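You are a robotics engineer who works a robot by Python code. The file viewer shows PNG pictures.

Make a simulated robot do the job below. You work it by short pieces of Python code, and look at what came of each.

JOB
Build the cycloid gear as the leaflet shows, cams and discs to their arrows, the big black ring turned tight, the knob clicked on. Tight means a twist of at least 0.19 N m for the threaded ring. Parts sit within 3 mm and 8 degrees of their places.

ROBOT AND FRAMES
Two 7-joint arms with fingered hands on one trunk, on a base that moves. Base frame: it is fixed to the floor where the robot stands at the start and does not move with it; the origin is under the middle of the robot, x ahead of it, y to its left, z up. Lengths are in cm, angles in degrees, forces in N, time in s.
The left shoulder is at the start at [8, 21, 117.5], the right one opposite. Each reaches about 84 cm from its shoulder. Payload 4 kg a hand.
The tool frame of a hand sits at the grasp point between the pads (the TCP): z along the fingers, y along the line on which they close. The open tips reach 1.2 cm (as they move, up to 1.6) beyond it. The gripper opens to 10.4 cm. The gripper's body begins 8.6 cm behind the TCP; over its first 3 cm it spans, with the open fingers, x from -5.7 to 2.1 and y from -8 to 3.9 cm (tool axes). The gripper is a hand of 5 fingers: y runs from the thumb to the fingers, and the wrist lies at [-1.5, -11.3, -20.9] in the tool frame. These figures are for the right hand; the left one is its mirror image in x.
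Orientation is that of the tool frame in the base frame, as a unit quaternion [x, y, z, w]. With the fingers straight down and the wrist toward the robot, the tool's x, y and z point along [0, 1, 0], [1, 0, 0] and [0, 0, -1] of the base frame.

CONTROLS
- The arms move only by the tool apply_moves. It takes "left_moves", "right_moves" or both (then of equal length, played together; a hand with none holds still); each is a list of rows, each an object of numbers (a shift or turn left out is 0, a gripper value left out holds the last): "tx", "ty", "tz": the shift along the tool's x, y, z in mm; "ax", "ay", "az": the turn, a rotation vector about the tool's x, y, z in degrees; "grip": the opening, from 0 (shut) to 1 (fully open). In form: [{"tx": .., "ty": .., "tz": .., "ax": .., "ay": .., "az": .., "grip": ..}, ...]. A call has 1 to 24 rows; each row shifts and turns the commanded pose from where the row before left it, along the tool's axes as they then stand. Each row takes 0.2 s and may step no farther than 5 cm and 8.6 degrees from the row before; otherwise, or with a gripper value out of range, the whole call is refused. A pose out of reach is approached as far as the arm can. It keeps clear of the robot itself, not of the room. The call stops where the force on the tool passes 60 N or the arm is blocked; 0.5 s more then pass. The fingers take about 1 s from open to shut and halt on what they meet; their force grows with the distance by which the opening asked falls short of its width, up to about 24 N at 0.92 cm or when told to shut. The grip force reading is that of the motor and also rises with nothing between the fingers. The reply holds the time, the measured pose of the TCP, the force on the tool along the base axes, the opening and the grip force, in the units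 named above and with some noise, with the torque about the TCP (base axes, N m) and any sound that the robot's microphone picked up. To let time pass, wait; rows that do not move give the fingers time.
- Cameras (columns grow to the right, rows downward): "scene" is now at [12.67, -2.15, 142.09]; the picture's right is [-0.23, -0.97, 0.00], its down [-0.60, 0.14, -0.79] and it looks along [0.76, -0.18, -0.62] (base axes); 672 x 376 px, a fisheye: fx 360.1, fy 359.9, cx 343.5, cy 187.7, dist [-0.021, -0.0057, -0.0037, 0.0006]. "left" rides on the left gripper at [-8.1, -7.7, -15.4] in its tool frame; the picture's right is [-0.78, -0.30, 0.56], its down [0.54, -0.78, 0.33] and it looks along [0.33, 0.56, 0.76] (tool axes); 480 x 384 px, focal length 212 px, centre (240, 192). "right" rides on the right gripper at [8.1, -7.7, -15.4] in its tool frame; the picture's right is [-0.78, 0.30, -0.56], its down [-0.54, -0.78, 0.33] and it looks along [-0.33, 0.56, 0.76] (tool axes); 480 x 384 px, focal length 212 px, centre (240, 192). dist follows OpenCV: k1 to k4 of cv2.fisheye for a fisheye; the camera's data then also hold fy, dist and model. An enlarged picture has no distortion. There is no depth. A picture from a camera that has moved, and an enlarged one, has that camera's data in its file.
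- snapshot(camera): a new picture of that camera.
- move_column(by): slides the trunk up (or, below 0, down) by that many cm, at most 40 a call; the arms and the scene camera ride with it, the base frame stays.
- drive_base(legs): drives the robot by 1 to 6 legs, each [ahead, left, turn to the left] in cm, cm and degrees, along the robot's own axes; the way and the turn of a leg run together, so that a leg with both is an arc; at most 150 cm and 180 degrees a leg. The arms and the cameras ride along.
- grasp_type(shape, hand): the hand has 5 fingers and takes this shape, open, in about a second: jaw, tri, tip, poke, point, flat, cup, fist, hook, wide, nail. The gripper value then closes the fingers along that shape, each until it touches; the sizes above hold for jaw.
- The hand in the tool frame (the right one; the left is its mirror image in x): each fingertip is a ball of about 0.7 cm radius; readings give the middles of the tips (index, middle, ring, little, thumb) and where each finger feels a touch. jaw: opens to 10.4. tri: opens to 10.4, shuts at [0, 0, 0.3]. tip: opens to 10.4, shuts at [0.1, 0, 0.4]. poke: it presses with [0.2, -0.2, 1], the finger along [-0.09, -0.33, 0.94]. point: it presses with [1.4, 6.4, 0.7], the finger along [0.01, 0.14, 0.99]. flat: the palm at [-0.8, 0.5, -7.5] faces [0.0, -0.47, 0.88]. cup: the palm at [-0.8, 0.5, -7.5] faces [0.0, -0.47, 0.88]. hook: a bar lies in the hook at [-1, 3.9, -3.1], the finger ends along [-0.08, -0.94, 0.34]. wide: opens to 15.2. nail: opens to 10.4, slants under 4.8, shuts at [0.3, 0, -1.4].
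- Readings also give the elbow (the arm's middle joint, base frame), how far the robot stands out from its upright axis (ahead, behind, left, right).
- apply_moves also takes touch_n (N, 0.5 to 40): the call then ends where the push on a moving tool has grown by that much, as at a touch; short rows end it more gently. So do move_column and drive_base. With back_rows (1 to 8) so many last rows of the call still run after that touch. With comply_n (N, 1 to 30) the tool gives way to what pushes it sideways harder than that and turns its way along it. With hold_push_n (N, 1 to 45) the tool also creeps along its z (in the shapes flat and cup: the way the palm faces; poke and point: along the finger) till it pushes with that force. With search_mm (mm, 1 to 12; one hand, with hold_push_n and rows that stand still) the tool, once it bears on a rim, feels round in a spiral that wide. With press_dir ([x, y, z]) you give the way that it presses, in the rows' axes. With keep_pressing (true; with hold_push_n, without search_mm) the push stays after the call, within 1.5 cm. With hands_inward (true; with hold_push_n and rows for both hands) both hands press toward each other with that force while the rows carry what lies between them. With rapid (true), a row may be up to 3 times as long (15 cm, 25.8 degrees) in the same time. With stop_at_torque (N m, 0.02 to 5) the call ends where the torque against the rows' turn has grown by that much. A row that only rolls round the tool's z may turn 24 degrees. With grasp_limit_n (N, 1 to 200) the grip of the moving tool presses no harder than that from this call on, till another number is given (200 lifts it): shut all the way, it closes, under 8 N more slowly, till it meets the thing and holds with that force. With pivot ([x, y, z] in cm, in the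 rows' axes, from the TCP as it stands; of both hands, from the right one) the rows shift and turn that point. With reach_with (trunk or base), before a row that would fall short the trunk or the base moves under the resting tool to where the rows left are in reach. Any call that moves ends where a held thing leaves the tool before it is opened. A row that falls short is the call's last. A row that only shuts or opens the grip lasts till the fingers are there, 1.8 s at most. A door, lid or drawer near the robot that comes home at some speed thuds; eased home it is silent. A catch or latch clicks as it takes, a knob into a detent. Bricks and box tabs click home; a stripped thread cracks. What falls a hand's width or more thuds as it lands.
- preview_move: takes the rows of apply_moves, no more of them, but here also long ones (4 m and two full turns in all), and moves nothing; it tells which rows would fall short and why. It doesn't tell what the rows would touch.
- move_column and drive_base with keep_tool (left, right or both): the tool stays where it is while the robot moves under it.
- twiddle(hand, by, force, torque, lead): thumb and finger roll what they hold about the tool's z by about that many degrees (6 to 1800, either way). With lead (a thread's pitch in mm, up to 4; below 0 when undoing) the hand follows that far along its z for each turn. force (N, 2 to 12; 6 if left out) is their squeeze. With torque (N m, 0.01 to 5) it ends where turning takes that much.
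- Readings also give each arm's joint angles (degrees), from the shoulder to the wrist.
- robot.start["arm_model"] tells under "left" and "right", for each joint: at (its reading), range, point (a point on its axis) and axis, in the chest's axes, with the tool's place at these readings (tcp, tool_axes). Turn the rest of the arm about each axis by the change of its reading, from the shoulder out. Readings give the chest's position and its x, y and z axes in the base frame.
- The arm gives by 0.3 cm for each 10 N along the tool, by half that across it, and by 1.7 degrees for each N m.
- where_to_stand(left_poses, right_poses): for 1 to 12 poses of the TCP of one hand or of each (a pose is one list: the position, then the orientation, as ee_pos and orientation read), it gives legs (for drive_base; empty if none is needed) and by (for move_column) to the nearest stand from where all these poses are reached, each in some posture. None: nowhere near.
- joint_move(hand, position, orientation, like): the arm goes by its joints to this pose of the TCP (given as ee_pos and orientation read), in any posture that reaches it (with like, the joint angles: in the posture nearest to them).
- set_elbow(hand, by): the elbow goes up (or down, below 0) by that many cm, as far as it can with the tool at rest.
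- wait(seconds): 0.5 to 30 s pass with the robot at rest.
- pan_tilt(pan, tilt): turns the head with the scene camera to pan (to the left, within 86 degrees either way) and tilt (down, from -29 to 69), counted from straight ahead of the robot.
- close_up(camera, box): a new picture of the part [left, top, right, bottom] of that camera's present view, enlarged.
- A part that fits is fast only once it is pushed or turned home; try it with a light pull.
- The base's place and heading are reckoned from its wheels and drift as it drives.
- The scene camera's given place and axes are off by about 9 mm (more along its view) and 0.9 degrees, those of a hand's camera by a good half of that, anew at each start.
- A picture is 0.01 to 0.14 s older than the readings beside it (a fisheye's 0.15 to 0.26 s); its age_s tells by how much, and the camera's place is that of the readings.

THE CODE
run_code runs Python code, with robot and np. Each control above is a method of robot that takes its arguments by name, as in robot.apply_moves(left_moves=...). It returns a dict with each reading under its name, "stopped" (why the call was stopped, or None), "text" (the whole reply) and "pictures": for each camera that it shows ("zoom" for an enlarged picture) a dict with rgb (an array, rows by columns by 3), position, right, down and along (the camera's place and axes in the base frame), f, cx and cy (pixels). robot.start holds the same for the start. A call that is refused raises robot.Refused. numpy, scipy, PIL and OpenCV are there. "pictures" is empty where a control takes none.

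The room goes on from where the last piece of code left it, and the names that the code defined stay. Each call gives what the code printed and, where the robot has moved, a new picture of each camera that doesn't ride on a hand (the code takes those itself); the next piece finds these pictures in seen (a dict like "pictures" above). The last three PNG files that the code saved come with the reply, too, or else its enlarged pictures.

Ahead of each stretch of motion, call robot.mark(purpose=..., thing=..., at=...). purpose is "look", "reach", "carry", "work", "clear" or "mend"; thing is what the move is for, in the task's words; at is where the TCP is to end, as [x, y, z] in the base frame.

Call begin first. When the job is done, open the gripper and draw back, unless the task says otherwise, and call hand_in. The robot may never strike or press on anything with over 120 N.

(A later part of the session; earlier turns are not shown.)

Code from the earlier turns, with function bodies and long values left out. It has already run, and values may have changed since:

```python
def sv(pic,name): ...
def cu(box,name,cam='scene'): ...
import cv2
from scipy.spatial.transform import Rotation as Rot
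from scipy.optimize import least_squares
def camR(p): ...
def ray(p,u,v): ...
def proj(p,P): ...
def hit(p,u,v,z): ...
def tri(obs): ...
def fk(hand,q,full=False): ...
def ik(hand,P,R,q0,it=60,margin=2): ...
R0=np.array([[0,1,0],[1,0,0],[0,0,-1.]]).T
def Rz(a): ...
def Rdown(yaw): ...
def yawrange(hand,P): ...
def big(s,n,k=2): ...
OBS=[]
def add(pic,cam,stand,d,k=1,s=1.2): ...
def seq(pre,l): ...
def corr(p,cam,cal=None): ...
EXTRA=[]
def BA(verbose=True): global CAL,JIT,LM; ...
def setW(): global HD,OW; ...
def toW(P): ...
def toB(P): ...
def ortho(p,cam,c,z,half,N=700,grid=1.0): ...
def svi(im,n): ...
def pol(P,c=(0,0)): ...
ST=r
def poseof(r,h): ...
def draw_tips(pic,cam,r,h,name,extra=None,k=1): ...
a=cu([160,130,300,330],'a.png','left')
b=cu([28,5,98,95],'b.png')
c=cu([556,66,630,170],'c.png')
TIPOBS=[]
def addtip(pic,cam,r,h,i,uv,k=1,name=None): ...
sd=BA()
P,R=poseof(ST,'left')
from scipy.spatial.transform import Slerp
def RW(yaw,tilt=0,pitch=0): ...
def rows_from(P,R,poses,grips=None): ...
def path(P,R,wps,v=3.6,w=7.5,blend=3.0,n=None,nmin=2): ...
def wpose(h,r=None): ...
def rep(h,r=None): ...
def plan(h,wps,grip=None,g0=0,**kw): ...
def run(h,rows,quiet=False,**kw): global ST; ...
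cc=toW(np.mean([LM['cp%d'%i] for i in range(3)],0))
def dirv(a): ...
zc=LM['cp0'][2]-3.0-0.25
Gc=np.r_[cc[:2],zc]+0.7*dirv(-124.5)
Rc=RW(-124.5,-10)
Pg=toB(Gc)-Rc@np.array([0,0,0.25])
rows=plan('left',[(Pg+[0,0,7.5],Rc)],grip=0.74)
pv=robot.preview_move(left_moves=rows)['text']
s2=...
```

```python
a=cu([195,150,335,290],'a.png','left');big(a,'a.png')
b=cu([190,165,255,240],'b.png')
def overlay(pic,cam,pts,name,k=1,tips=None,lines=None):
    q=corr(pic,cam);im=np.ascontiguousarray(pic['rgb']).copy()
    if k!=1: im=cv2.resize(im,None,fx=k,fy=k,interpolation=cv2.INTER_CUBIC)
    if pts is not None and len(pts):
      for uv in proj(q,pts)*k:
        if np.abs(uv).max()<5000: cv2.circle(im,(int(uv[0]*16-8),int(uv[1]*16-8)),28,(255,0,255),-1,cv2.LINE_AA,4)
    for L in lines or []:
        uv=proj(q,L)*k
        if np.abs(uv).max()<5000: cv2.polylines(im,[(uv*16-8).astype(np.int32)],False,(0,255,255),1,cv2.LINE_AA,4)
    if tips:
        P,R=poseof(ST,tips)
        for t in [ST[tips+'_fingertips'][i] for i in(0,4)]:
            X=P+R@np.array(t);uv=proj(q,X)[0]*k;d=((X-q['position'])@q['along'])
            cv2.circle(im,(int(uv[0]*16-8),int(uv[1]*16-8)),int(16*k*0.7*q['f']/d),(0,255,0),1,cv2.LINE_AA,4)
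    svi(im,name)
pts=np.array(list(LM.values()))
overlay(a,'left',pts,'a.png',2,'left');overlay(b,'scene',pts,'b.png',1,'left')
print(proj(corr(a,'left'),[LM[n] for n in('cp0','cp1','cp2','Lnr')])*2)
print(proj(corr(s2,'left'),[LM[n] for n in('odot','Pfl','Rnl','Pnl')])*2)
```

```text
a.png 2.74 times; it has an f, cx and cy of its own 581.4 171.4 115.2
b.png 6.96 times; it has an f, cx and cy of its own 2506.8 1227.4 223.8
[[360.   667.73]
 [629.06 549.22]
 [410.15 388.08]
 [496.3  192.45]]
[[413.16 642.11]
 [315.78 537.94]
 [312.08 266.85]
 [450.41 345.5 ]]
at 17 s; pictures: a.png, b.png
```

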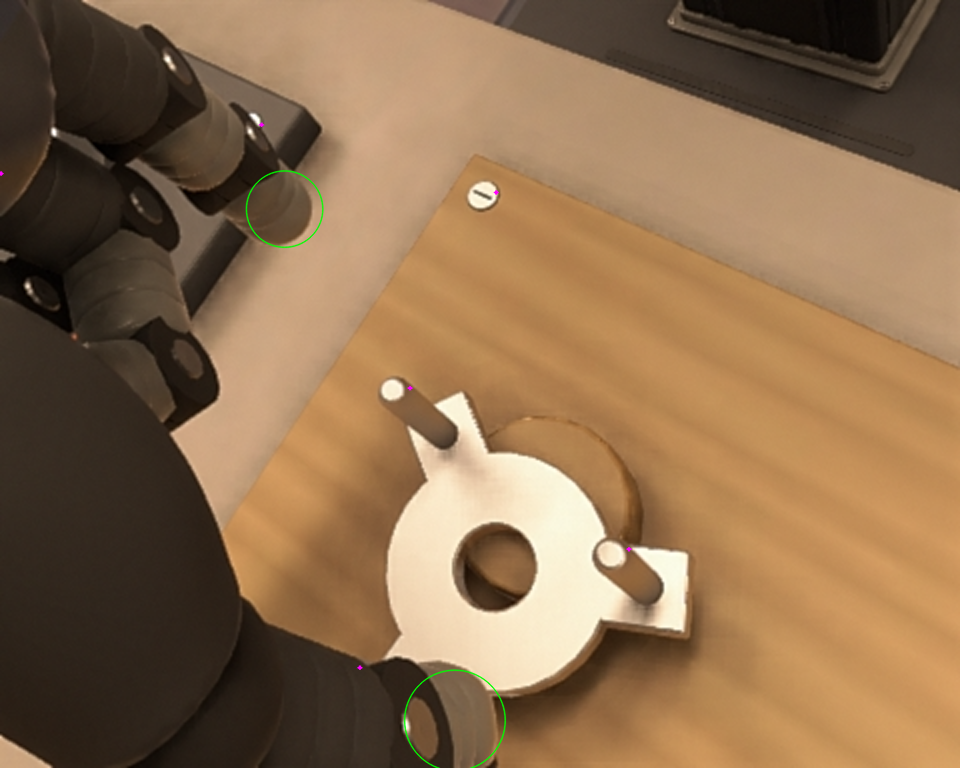

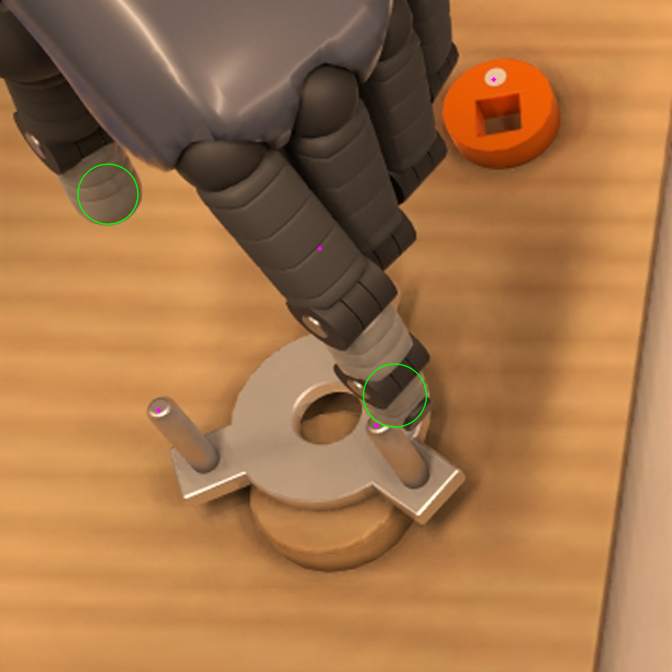

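```python
OBS[:]=[o for o in OBS if not(o[1]=='right' and o[2]==0 and o[3]=='Pfr')]
add(a,'left',1,dict(cp1=(610,552),cp2=(393,389),Lnr=(483,196)),k=2,s=2)
add(s2,'left',1,dict(odot=(406,646),Rnl=(310,267)),k=2,s=1.5)
add(b,'scene',1,dict(cp1=(161,407),odot=(496,76)),s=1.5)
addtip(a,'left',ST,'left',0,(277,207),2);addtip(a,'left',ST,'left',4,(450,715),2)
addtip(b,'scene',ST,'left',4,(108,191));addtip(b,'scene',ST,'left',0,(396,394))
sd=BA();setW();print(OW,HD,LM['Lnr'],sd['Lnr'],LM['cp0'],LM['Pnl'])
for n,X in TIPOBS:print(n,LM[n]-X)
cc=toW(np.mean([LM['cp%d'%i] for i in range(3)],0));print(cc,[pol(toW(LM['cp%d'%i]),cc) for i in range(3)]);print(wpose('left'))
svi(ortho(a,'left',cc,LM['cp0'][2]-3.0,5),'a.png')
```

```text
rms 0.3415431745070046 drift [ 0.05 -0.07  0.1 ]
scene [ 0.07 -0.01 -0.73  0.18 -0.22  1.14] [0.15 0.13 0.1  0.11 0.11 0.09]
left [ 0.03  0.44  0.38  0.02 -0.1  -0.86] [0.09 0.1  0.11 0.14 0.14 0.12]
right [ 0.07  0.13  0.27 -0.59  0.1   0.21] [0.16 0.16 0.16 0.17 0.19 0.15]
[82.76 -4.64  0.  ] -15.017954342656719 [77.22 13.43 80.78] [0.06 0.07 0.14] [89.04 16.3  85.6 ] [76.57  6.04 81.54]
tip0 [ 0.04 -0.15 -0.  ]
tip1 [-0.08 -0.08 -0.06]
tip2 [ 0.06 -0.1   0.02]
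tip3 [ 0.04 -0.08 -0.03]
tip4 [0.17 0.03 0.07]
tip5 [ 0.01  0.02 -0.01]
tip6 [-0.07 -0.    0.03]
tip7 [-0.15  0.03 -0.02]
tip8 [ 0.08 -0.06  0.04]
tip9 [ 0.06 -0.07  0.02]
[-2.47 22.11 85.6 ] [(3.11, -4.7), (3.1, 115.8), (3.08, -124.7)]
(array([-2.95, 21.51, 90.02]), np.float64(-124.35), np.float64(-9.96), np.float64(0.03))
at 17 s; pictures: a.png
```

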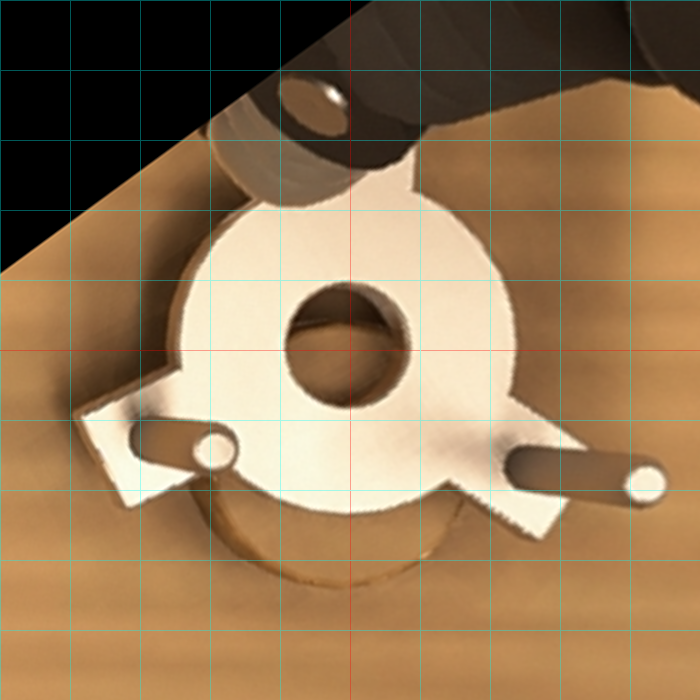

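```python
def go(h,Pw,R,ball=0.0,**kw):
    return (toB(Pw)-R@np.array([0,0,ball]),R)
zc=LM['cp0'][2]-3.0-0.2
Gc=np.r_[cc[:2],zc]+0.7*dirv(-124.6)
Rc=RW(-124.6,-10)
tg=go('left',Gc,Rc,0.35)
robot.mark(purpose='reach',thing='three-armed carrier',at=list(tg[0]))
run('left',plan('left',[tg],v=1.6));print(toW(tg[0]),ST['left_fingertips'])
def circ(c,r,z,n=48): return toB([[c[0]+r*np.cos(t),c[1]+r*np.sin(t),z] for t in np.linspace(0,2*np.pi,n+1)])
def boxat(cam,Pb,half):
    p=robot.snapshot(camera=cam)['pictures'][cam];uv=proj(corr(p,cam),Pb)[0];H,W=p['rgb'].shape[:2]
    return [int(max(0,uv[0]-half)),int(max(0,uv[1]-half)),int(min(W,uv[0]+half)),int(min(H,uv[1]+half))]
def look(cam,Pw,half):
    return robot.close_up(camera=cam,box=boxat(cam,toB(Pw),half))['pictures']['zoom']
a=look('left',Gc,65);b=look('scene',Gc,32)
overlay(a,'left',None,'a.png',2,'left',[circ(cc,2.4,82.6)]);overlay(b,'scene',None,'b.png',1,'left',[circ(cc,2.4,82.6)])
```

```text
left [-2.8  21.4  82.66] -124.36 -10.11 -0.02 F [ 0.1 -0.2  1.2] M [-0.02, -0.01, 0.02] w 7.53 gf 0.1 stop None t 18.7
   | left joints allow a turn about the tool's z of: [100.0, -160.0]
[-2.82 21.5  82.75] [[0.01, 4.57, 0.35], [0.87, -0.38, -4.7], [2.48, -0.67, -5.54], [3.58, -0.82, -6.09], [0.0, -4.66, 0.33]]
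at 19 s; pictures: scene, a.png, b.png
```

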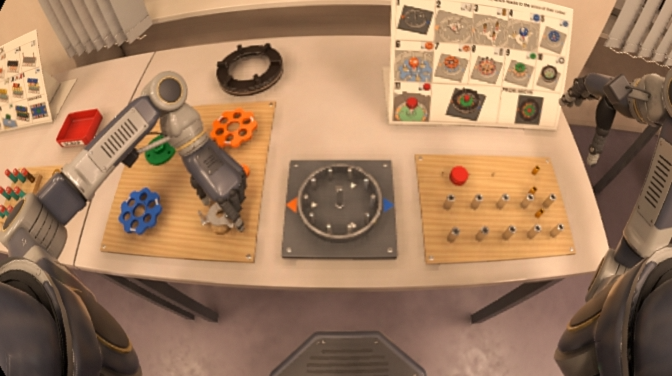

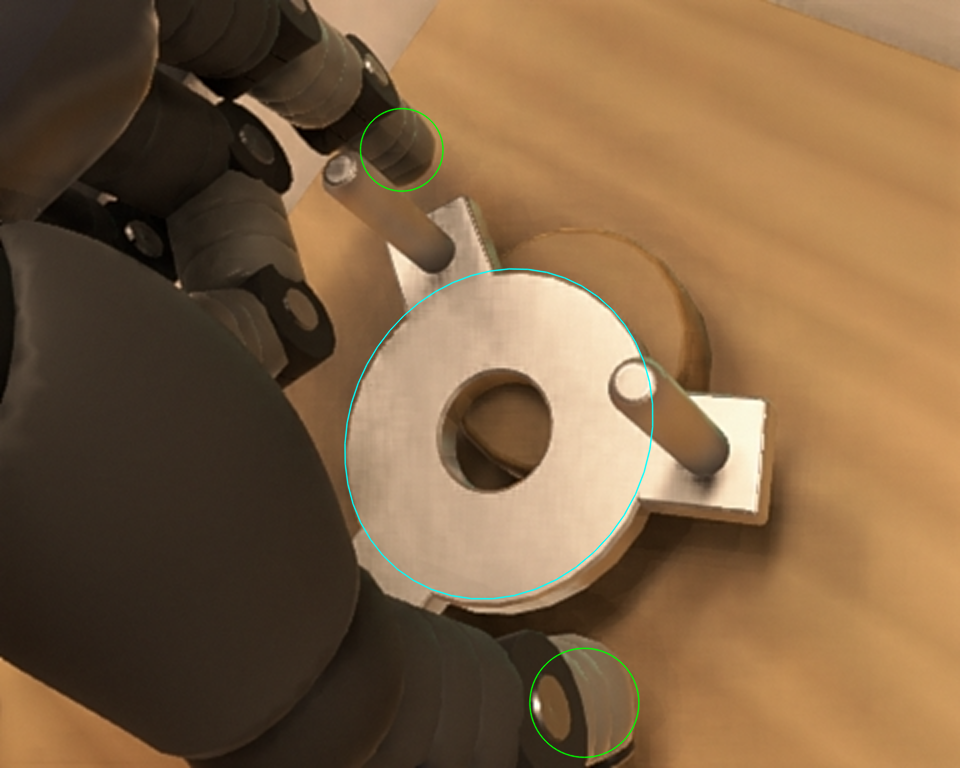

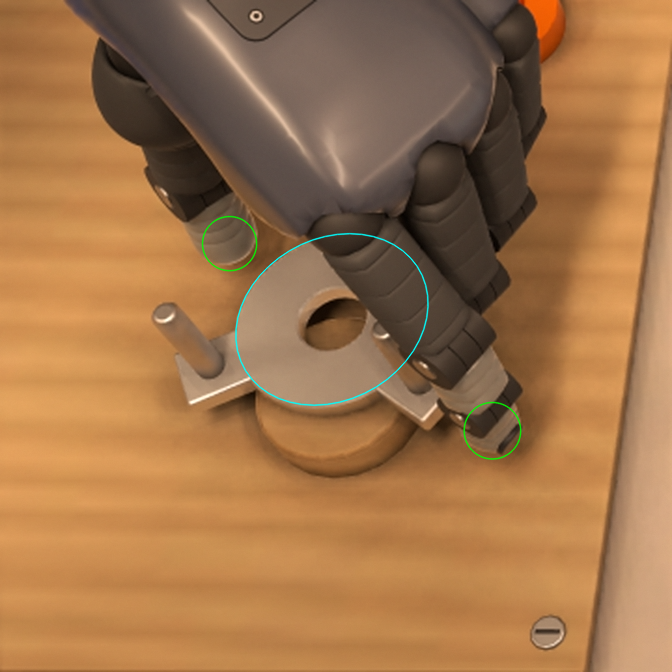

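```python
run('left',[dict(grip=0.5)],grasp_limit_n=12);print(ST['left_fingertips'])
a=look('left',Gc,65);b=look('scene',Gc,32)
overlay(a,'left',None,'a.png',2,'left',[circ(cc,2.4,82.6)]);overlay(b,'scene',None,'b.png',1,'left',[circ(cc,2.4,82.6)])
```

```text
left [-2.74 21.31 82.95] -124.35 -9.96 0.03 F [ 0.5 -0.5  4.2] M [0.06, 0.01, 0.01] w 4.97 gf 4.6 stop None t 20.0
   | left_mean force: [-0.52, -0.18, 1.44]
   | left_touch: [[-0.02, 2.83, 0.35], -, -, -, [0.24, -3.37, 1.13]]
   | right_mean force: [-0.19, 0.11, -0.07]
   | left joints allow a turn about the tool's z of: [100.0, -160.0]
[[-0.15, 3.27, 0.41], [0.9, -0.44, -5.32], [2.46, -0.72, -6.12], [3.56, -0.79, -6.58], [-0.03, -3.32, 0.27]]
at 20 s; pictures: scene, a.png, b.png
```

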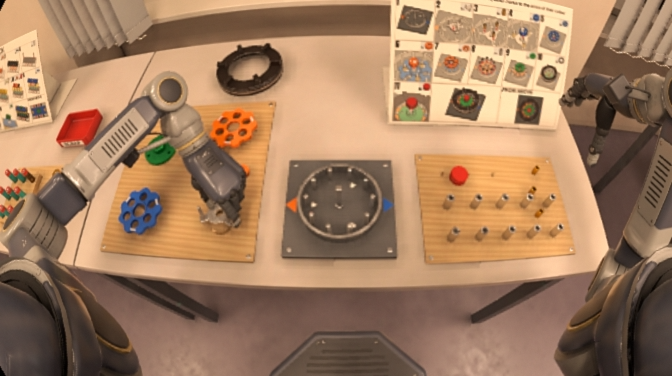

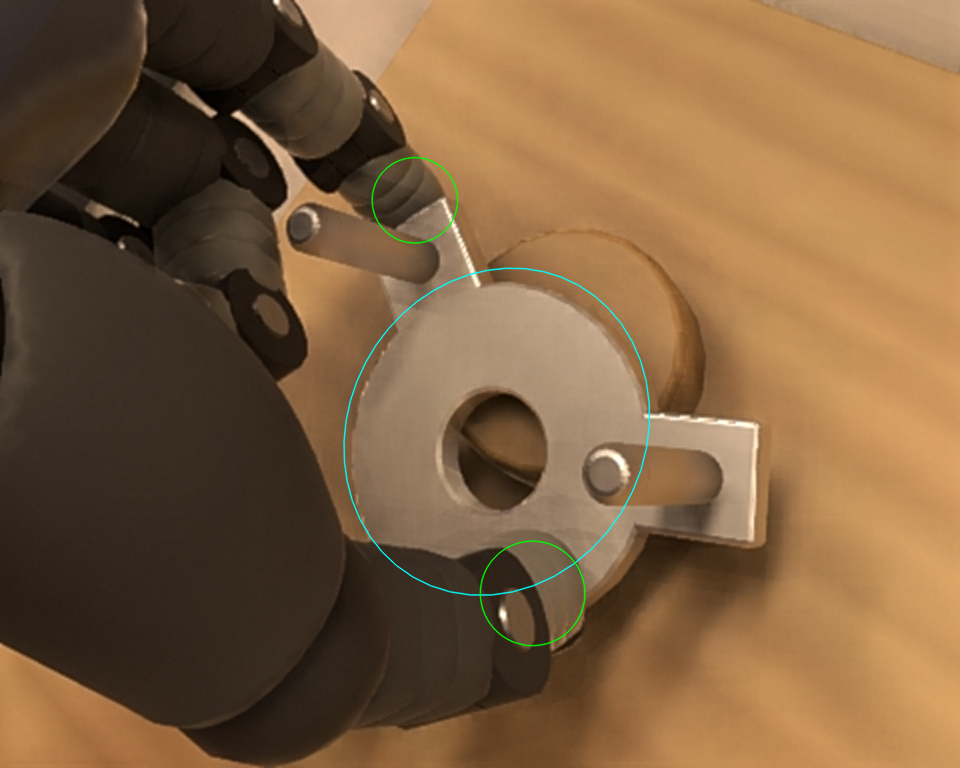

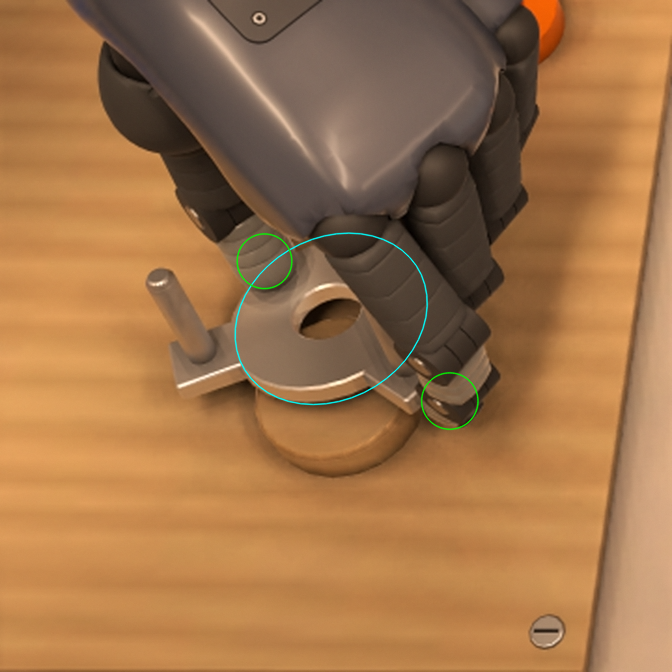

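```python
def fitpose(model,obs,x0):
    """model: dict name->xyz (part frame); obs: (pic,cam,name,u,v); x0=[u,v,z,rx,ry,rz] in W"""
    qs=[corr(o[0],o[1]) for o in obs]
    def T(x,p): return Rot.from_euler('ZYX',x[3:][::-1],degrees=True).apply(p)+x[:3]
    def res(x): return np.concatenate([(proj(q,toB(T(x,np.array(model[o[2]],float))))[0]-o[3:5])*np.linalg.norm(toB(x[:3])-q['position'])/q['f'] for q,o in zip(qs,obs)])
    s=least_squares(res,np.array(x0,float));return s.x,np.sqrt((s.fun**2).mean()),lambda p:T(s.x,np.array(p,float))
mod=dict(c=(0,0,0),p0=(3.1,0,3),p1=(*(3.1*dirv(120))[:2],3),p2=(*(3.1*dirv(240))[:2],3),e1a=Rz(120)@[3.8,-.7,0],e1b=Rz(120)@[3.8,.7,0])
x,e,T=fitpose(mod,[(a,'left','p2',303/2,222/2),(a,'left','p1',605/2,471/2),(a,'left','c',494/2,450/2),(b,'scene','p1',160,277),(b,'scene','c',332,312),(a,'left','e1b',757/2,423/2),(a,'left','e1a',753/2,542/2),(b,'scene','e1b',178,385)],[*cc[:2],82.6,0,0,-4.6]);print(x,e)
P,R=poseof(ST,'left');Rp=Rot.from_euler('ZYX',x[3:][::-1],degrees=True)
for t in([-0.02,2.83,0.35],[0.24,-3.37,1.13],ST['left_fingertips'][0],ST['left_fingertips'][4]):
    X=toW(P+R@np.array(t));l=Rp.inv().apply(X-x[:3]);print(X,'in part',pol(l),l[2])
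a2=robot.close_up(camera='left',box=[215,235,285,305])['pictures']['zoom'];overlay(a2,'left',None,'a.png',2,'left')
```

```text
[-2.23 22.3  82.42 -3.35 13.04 -6.14] 0.0614084638667978
[-4.4  19.02 82.61] in part (3.92, -117.4) -0.4265851628064604
[-0.8  24.07 81.79] in part (2.34, 55.2) -0.2210497684379188
[-4.76 18.73 82.57] in part (4.35, -119.2) -0.5550874267535484
[-0.93 24.09 82.69] in part (2.14, 61.8) 0.6203651781433575
at 20 s; pictures: a.png
```

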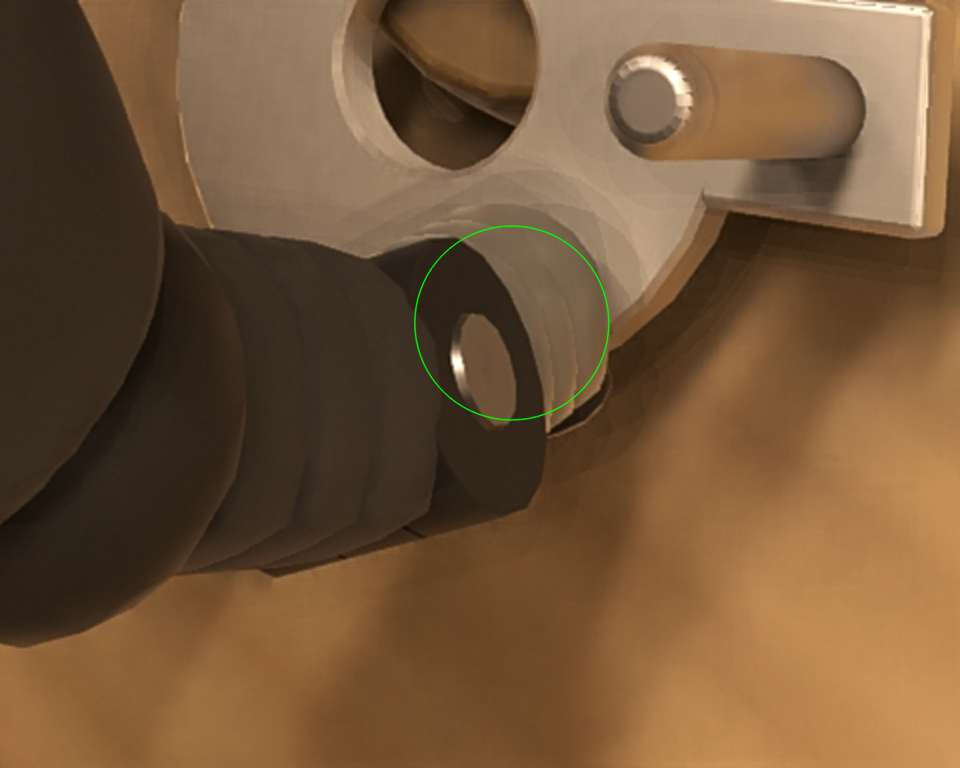

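```python
robot.mark(purpose='mend',thing='three-armed carrier',at=list(poseof(ST,'left')[0]+toB([-.7,-.4,.7])-OW))
P,R=poseof(ST,'left')
def dW(d): return Rz(HD)@np.array(d,float)
ps=[(P+dW(d),R) for d in([-.2,-.12,.03],[-.4,-.24,.1],[-.55,-.33,.25],[-.65,-.4,.5],[-.7,-.42,.8],[-.7,-.42,1.0])]
run('left',rows_from(P,R,ps,[None]*5+[0.8]));print(ST['left_fingertips'])
a=look('left',Gc,65);b=look('scene',Gc,32)
overlay(a,'left',None,'a.png',2,'left',[circ(cc,2.4,82.6)]);overlay(b,'scene',None,'b.png',1,'left',[circ(cc,2.4,82.6)])
```

```text
left [-3.26 21.04 82.92] -124.36 -10.11 -0.02 F [ 0.  -0.2  0.2] M [0.01, -0.04, -0.04] w 5.22 gf 0.0 stop stopped in row 4 (left hand): the held thing left the tool; the commanded pose is now the measured one t 21.3
   | left_touch: [-, -, -, -, [-0.01, -3.27, 0.94]]
   | left joints allow a turn about the tool's z of: [100.0, -160.0]
   | stopped in row 4 (left hand): the held thing left the tool; the commanded pose is now the measured one
[[0.07, 3.32, 0.39], [0.96, -0.26, -4.72], [2.51, -0.62, -5.54], [3.61, -0.79, -6.11], [-0.03, -3.43, 0.29]]
at 21 s; pictures: scene, a.png, b.png
```

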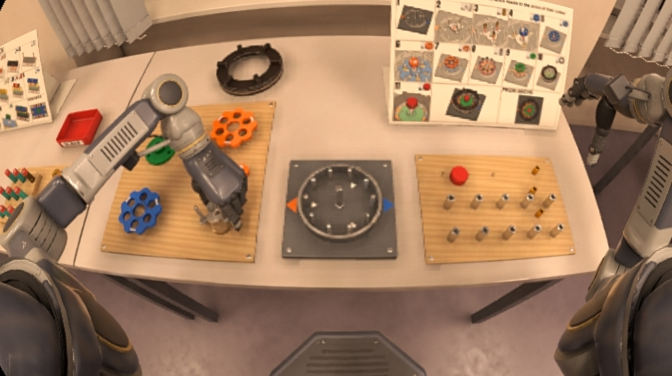

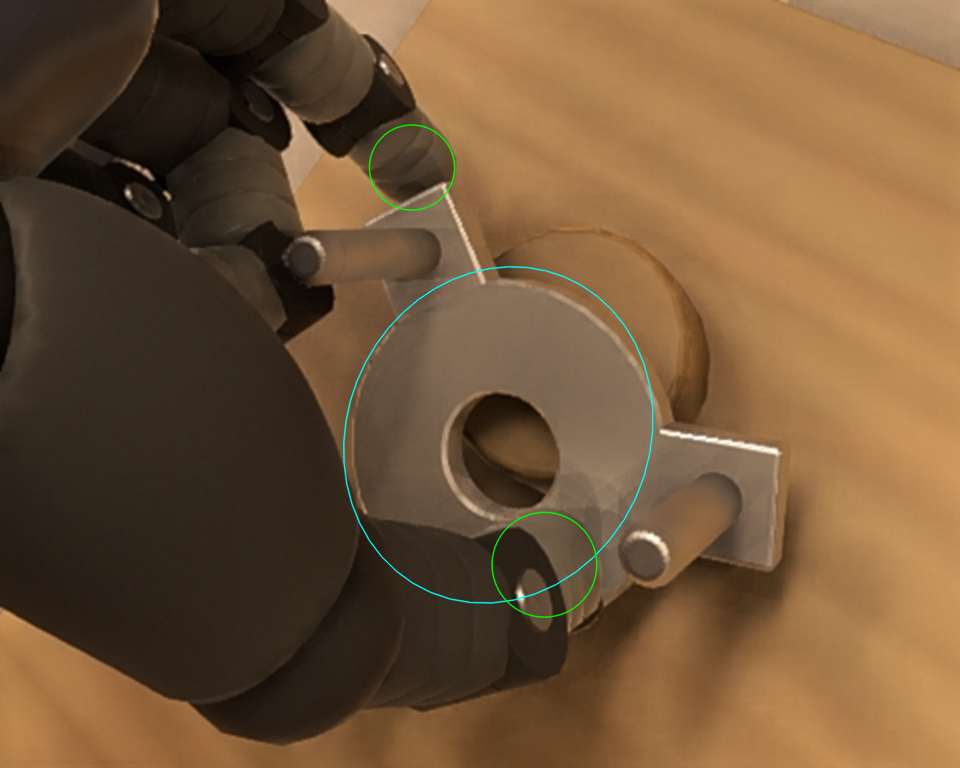

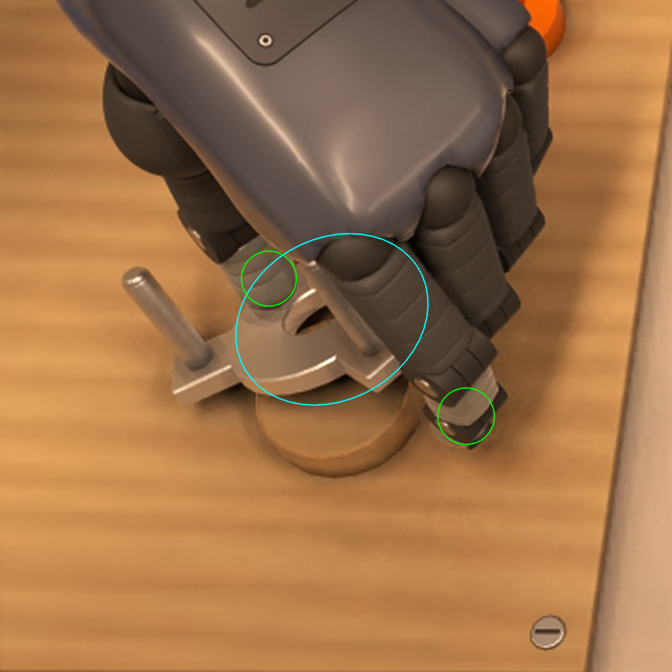

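```python
P,R=poseof(ST,'left')
robot.mark(purpose='mend',thing='three-armed carrier',at=list(P+[0,0,1]))
ps=[(P+dW(d),R) for d in([0,0,.3],[0,0,.7],[0,0,1.0],[0,0,1.0])]
run('left',rows_from(P,R,ps,[None]*3+[0.82]));print(ST['left_fingertips'])
a=look('left',Gc,65);b=look('scene',Gc,32)
overlay(a,'left',None,'a.png',2,'left',[circ(cc,2.4,82.6)]);overlay(b,'scene',None,'b.png',1,'left',[circ(cc,2.4,82.6)])
```

```text
left [-3.39 21.11 84.01] -124.35 -9.96 0.03 F [ 0.8 -0.5  0.5] M [-0.01, -0.01, -0.03] w 8.69 gf 0.1 stop None t 22.7
   | left joints allow a turn about the tool's z of: [100.0, -160.0]
[[0.02, 5.01, 0.37], [0.96, -0.26, -4.72], [2.51, -0.62, -5.54], [3.61, -0.79, -6.11], [0.02, -5.16, 0.27]]
at 23 s; pictures: scene, a.png, b.png
```

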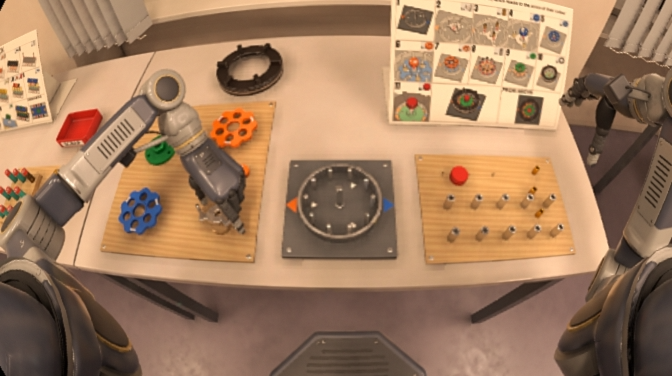

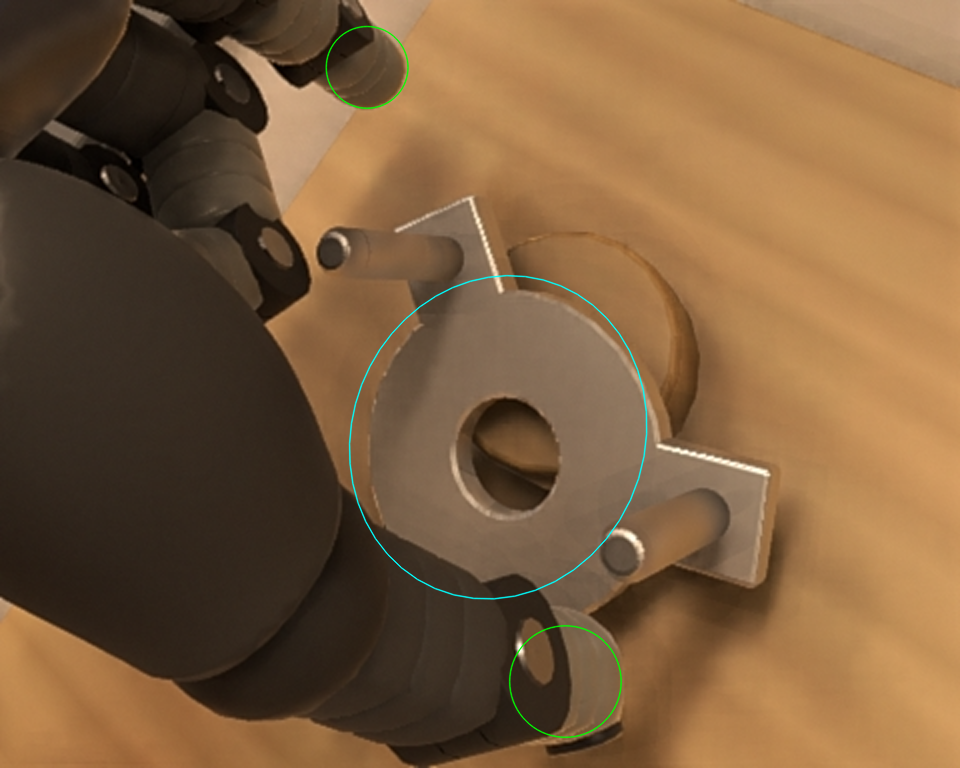

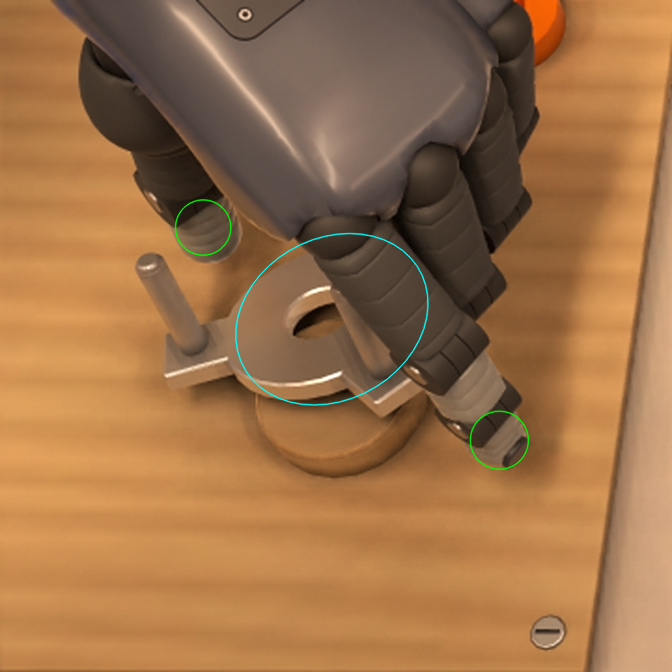

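```python
mod['e2a']=Rz(240)@[3.8,-.7,0];mod['e2b']=Rz(240)@[3.8,.7,0]
x,e,T=fitpose(mod,[(a,'left','p2',333/2,249/2),(a,'left','p1',622/2,553/2),(a,'left','c',505/2,458/2),(b,'scene','p1',149,263),(a,'left','e1b',769/2,472/2),(a,'left','e1a',751/2,584/2),(b,'scene','e1b',167,375),(a,'left','e2a',472/2,198/2),(a,'left','e2b',396/2,230/2),(b,'scene','e2a',379,404)],[*cc[:2],82.6,0,0,-4.6]);print(x,e)
for k in range(3):
    print(k,'arm end top',T(Rz(120*k)@[3.8,.7,0]),T(Rz(120*k)@[3.8,-.7,0]),'pin top',T(Rz(120*k)@[3.1,0,3]))
Xc=x;Tc=T
L=[toB([T(np.r_[2.4*dirv(t)[:2],z]) for t in np.arange(0,361,10)]) for z in(0,-.5)]
overlay(a,'left',None,'a.png',2,'left',L);overlay(b,'scene',None,'b.png',1,'left',L)
```

```text
[ -2.29  22.49  82.47  -8.35  16.1  -13.31] 0.04936369726637186
0 arm end top [ 1.39 22.33 81.32] [ 1.13 20.97 81.51] pin top [ 1.51 22.04 84.46]
1 arm end top [-4.08 25.9  82.75] [-2.82 26.32 82.32] pin top [-2.33 25.68 85.38]
2 arm end top [-4.19 19.24 83.34] [-5.19 20.19 83.57] pin top [-3.35 20.46 86.13]
at 23 s; pictures: a.png, b.png
```

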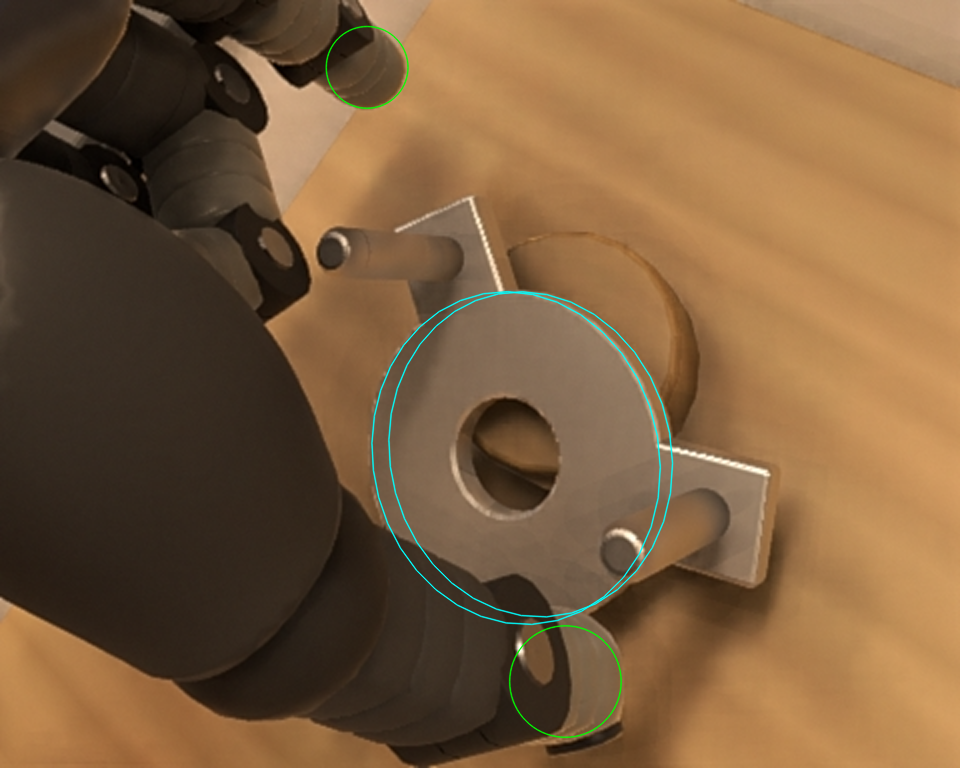

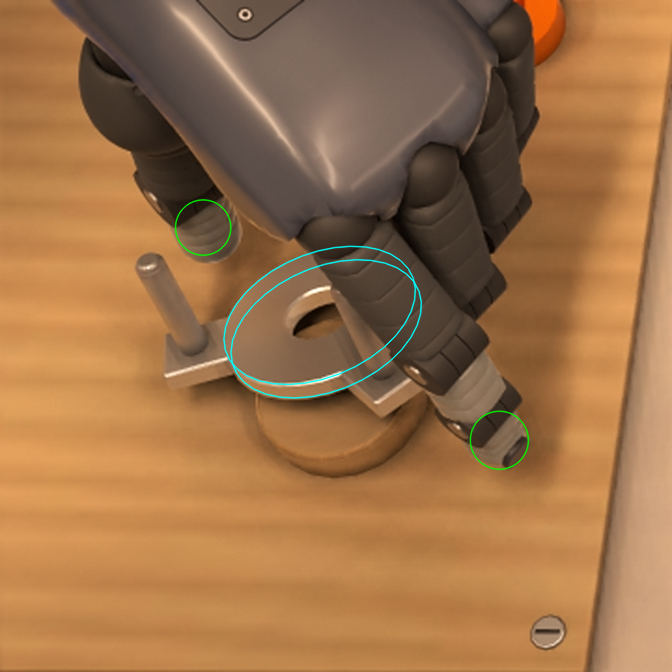

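```python
Rpart=Rz(HD)@Rot.from_euler('ZYX',Xc[3:][::-1],degrees=True).as_matrix()
Rg=Rpart@Rz(-30)@R0
Gp=Tc((Rz(0)@[3.1,0,2.0]+Rz(120)@[3.1,0,2.0])/2)
tg=go('left',Gp,Rg,0.33)
P,R=poseof(ST,'left')
Rm=Slerp([0,1],Rot.from_matrix([R,Rg]))(0.2).as_matrix()
robot.mark(purpose='mend',thing='three-armed carrier',at=list(tg[0]))
rows=plan('left',[(P+[0,0,4.2],Rm),(tg[0]-Rg[:,2]*3.5,Rg),tg],grip=0.76,g0=5,v=1.6,blend=1.5)
pv=robot.preview_move(left_moves=rows)['text'];print(len(rows),pv)
if pv.startswith('every'):
    run('left',rows);print(toW(tg[0]),ST['left_fingertips'])
    a=look('left',Gp,70);b=look('scene',Gp,32)
    L=[toB([Tc(Rz(120*k)@[3.1,0,z]) for z in(0,2,3)]) for k in range(3)]
    overlay(a,'left',[l[1] for l in L],'a.png',2,'left',L);overlay(b,'scene',[l[1] for l in L],'b.png',1,'left',L)
```

```text
16 every row is in reach
left fingertips at the last pose, as now bent (base frame): [[90.9, 14.3, 83.0], [90.4, 19.2, 88.5], [91.8, 20.4, 89.0], [92.8, 21.1, 89.3], [85.7, 22.8, 84.8]]
left [-0.65 23.79 84.33] -43.96 -15.14 -9.81 F [0.  1.2 0.5] M [0.02, 0.0, 0.04] w 7.79 gf 0.0 stop None t 26.3
   | left joints allow a turn about the tool's z of: [150.0, -180.0]
[-0.61 23.81 84.28] [[0.0, 4.6, 0.33], [0.9, -0.33, -4.66], [2.51, -0.62, -5.54], [3.61, -0.79, -6.11], [0.01, -4.69, 0.31]]
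at 26 s; pictures: scene, a.png, b.png
```

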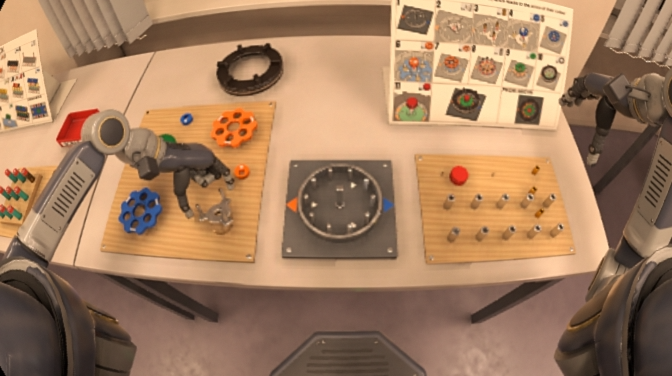

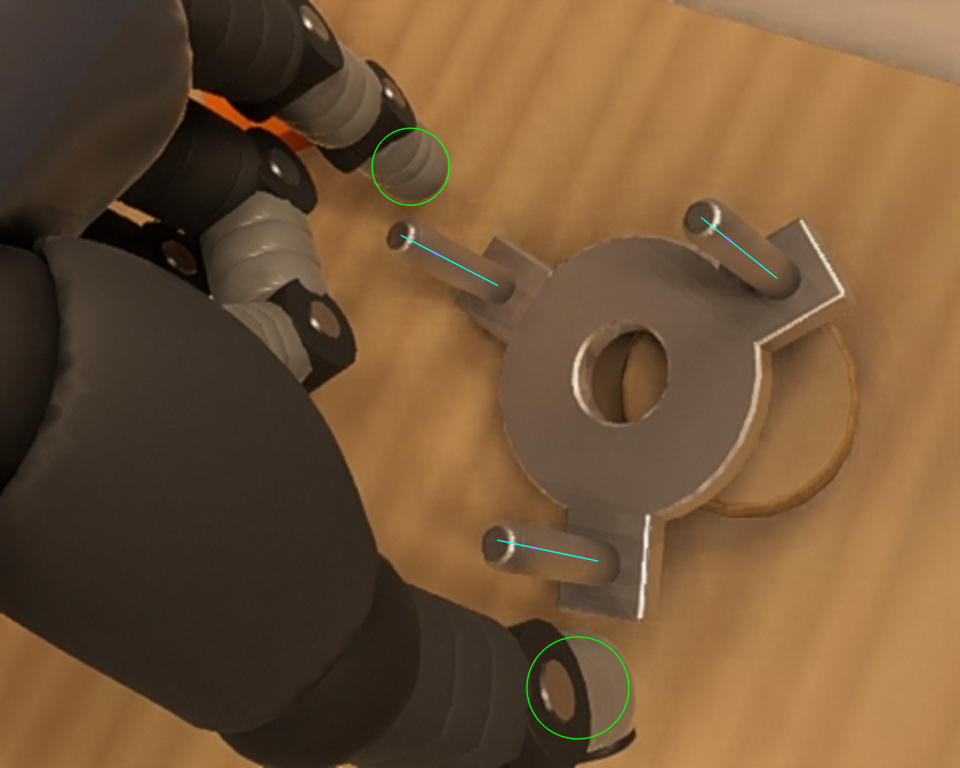

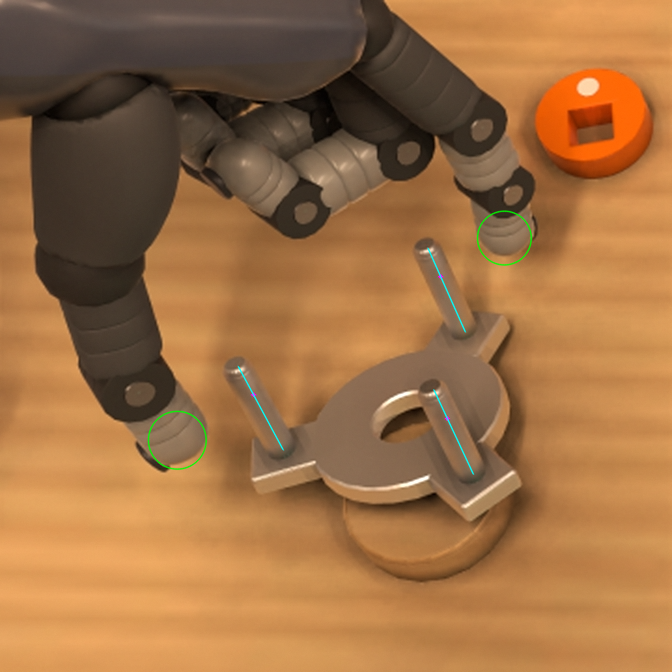

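```python
run('left',[dict(grip=0.45)],grasp_limit_n=14);print(ST['left_fingertips'])
a=look('left',Gp,70);b=look('scene',Gp,32)
overlay(a,'left',[l[1] for l in L],'a.png',2,'left',L);overlay(b,'scene',[l[1] for l in L],'b.png',1,'left',L)
```

```text
left [-0.67 23.78 84.35] -43.96 -15.14 -9.81 F [-0.8  0.4  0.7] M [0.0, 0.02, 0.0] w 3.65 gf 0.1 stop None t 27.6
   | left_mean force: [-0.04, -0.08, 0.0]
   | right_mean force: [-0.06, -0.01, 0.01]
   | left joints allow a turn about the tool's z of: [150.0, -180.0]
[[-0.22, 1.5, 0.23], [0.88, -0.43, -5.4], [2.5, -0.72, -6.2], [3.66, -0.83, -6.75], [-0.13, -1.79, 0.16]]
at 28 s; pictures: scene, a.png, b.png
```

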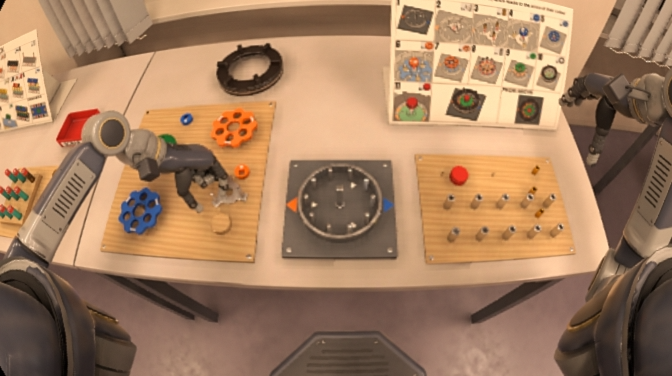

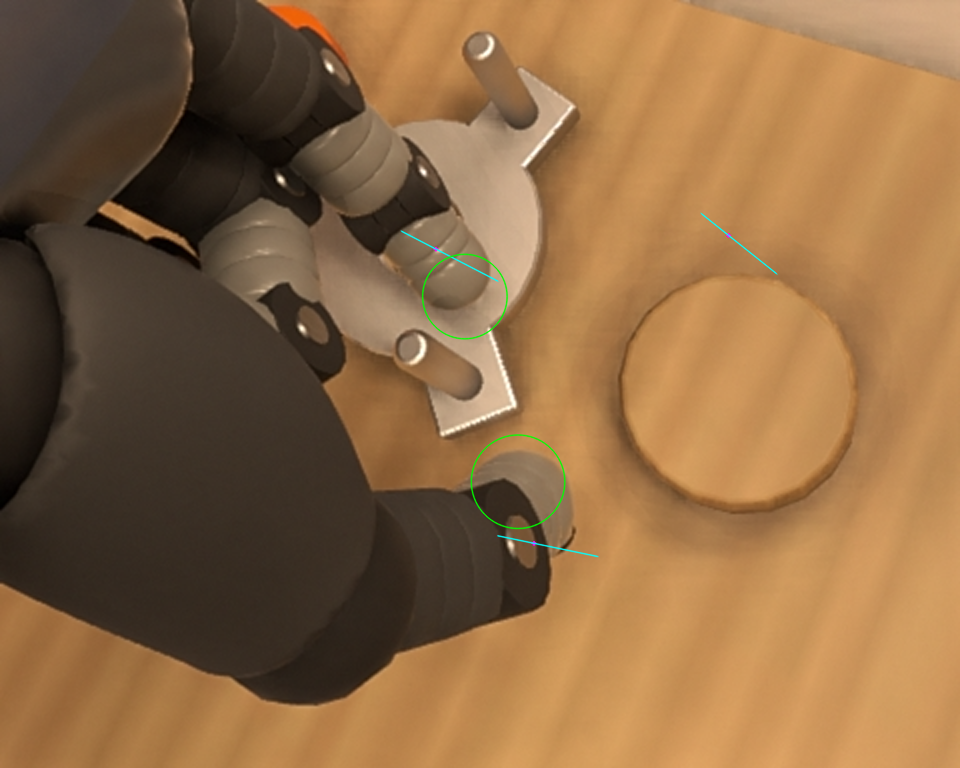

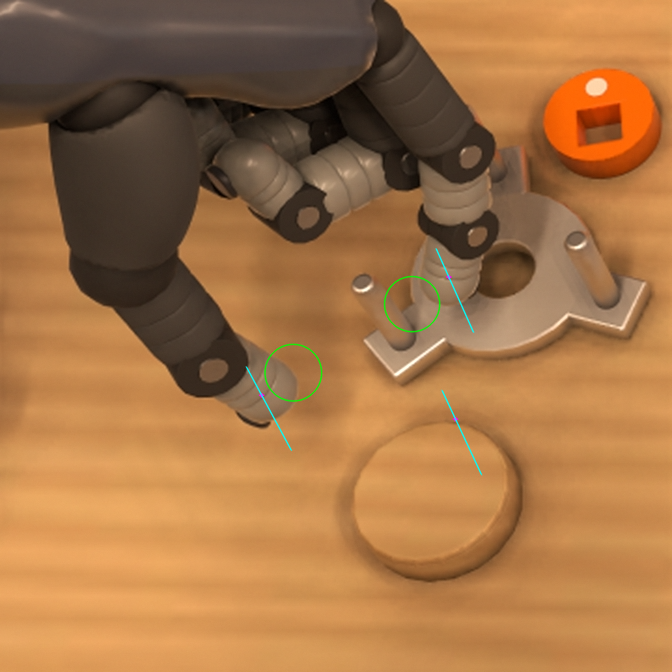

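```python
for k in range(3): mod['e%da'%k]=Rz(120*k)@[3.8,-.7,0];mod['e%db'%k]=Rz(120*k)@[3.8,.7,0]
x,e,T=fitpose(mod,[(a,'left','p1',410/2,347/2),(a,'left','p2',480/2,46/2),(b,'scene','p1',363,284),(b,'scene','p2',576,241),(a,'left','e1a',443/2,435/2),(a,'left','e1b',515/2,405/2),(a,'left','e2b',527/2,69/2),(a,'left','e2a',575/2,106/2),(b,'scene','e1a',365,341),(b,'scene','e1b',400,376),(b,'scene','e2a',624,329),(b,'scene','e2b',647,282)],[2.5,19.5,81.3,0,0,10]);print(x,e)
Xc=x;Tc=T
for k in range(3): print(k,T(Rz(120*k)@[3.1,0,3]))
print('odot now',toW(hit(corr(b,'scene'),596,87,LM['odot'][2])),'before',toW(LM['odot']))
P,R=poseof(ST,'left');print([toW(P+R@np.array(t)) for t in ST['left_fingertips']])
svi(ortho(b,'scene',(7,19),LM['odot'][2],5),'a.png')
```

```text
[ 2.56 21.43 81.3  -0.4   1.8  13.26] 0.0563864813237729
0 [ 5.66 22.18 84.2 ]
1 [ 0.52 23.73 84.33]
2 [ 1.76 18.5  84.36]
odot now [ 8.2  19.7  81.77] before [ 8.2  19.7  81.77]
[array([ 0.19, 22.58, 83.93]), array([ 1.22, 25.13, 89.32]), array([ 2.29, 26.56, 89.71]), array([ 3.11, 27.52, 89.95]), array([-2.07, 24.9 , 84.54])]
at 28 s; pictures: a.png
```

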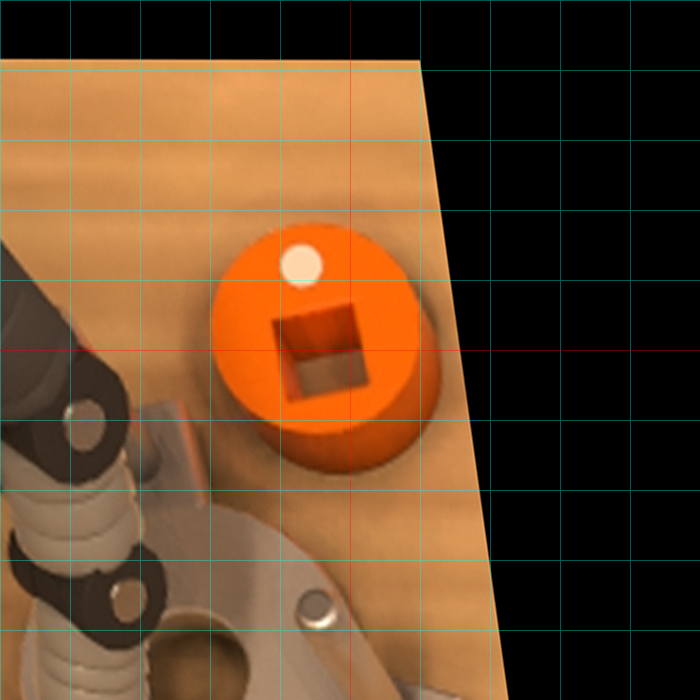

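```python
x=Xc.copy();x[3:5]=0
yawc=Xc[5];cc=Xc[:2].copy();ztop=81.32
def pinpos(k,z): return np.r_[cc,ztop+z]+3.1*dirv(yawc+120*k)
Gp=(pinpos(0,1.7)+pinpos(1,1.7))/2;Rg=RW(yawc-30,0)
tg=go('left',Gp,Rg,0.33)
P,R=poseof(ST,'left')
Rm=Slerp([0,1],Rot.from_matrix([R,Rg]))(0.2).as_matrix()
robot.mark(purpose='mend',thing='three-armed carrier',at=list(tg[0]))
rows=plan('left',[(P+[0,0,2.8],Rm),(tg[0]+[0,0,3.8],Rg),tg],grip=0.72,g0=3,v=1.4,blend=1.2)
pv=robot.preview_move(left_moves=rows)['text'];print(len(rows),pv)
if pv.startswith('every'):
    run('left',rows);print(toW(tg[0]),ST['left_fingertips'])
    a=look('left',Gp,70);b=look('scene',Gp,32)
    L=[toB([pinpos(k,z) for z in(0,1.7,3)]) for k in range(3)]
    overlay(a,'left',[l[1] for l in L],'a.png',2,'left',L);overlay(b,'scene',[l[1] for l in L],'b.png',1,'left',L)
```

```text
11 every row is in reach
left fingertips at the last pose, as now bent (base frame): [[94.3, 15.2, 82.8], [91.9, 17.7, 88.0], [92.4, 19.2, 89.0], [92.9, 20.2, 89.6], [89.1, 18.3, 82.9]]
left [-0.57 23.86 84.24] -43.97 -15.25 -9.84 F [-0.8 -0.3 -0.1] M [-0.05, 0.01, 0.04] w 4.53 gf 0.1 stop stopped in row 1 (left hand): the held thing left the tool; the commanded pose is now the measured one t 28.7
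   | left joints allow a turn about the tool's z of: [150.0, -180.0]
   | stopped in row 1 (left hand): the held thing left the tool; the commanded pose is now the measured one
[ 3.01 22.91 83.35] [[-0.06, 2.94, 0.44], [0.89, -0.35, -4.72], [2.49, -0.7, -5.52], [3.61, -0.83, -6.19], [-0.03, -3.22, 0.34]]
at 29 s; pictures: scene, a.png, b.png
```

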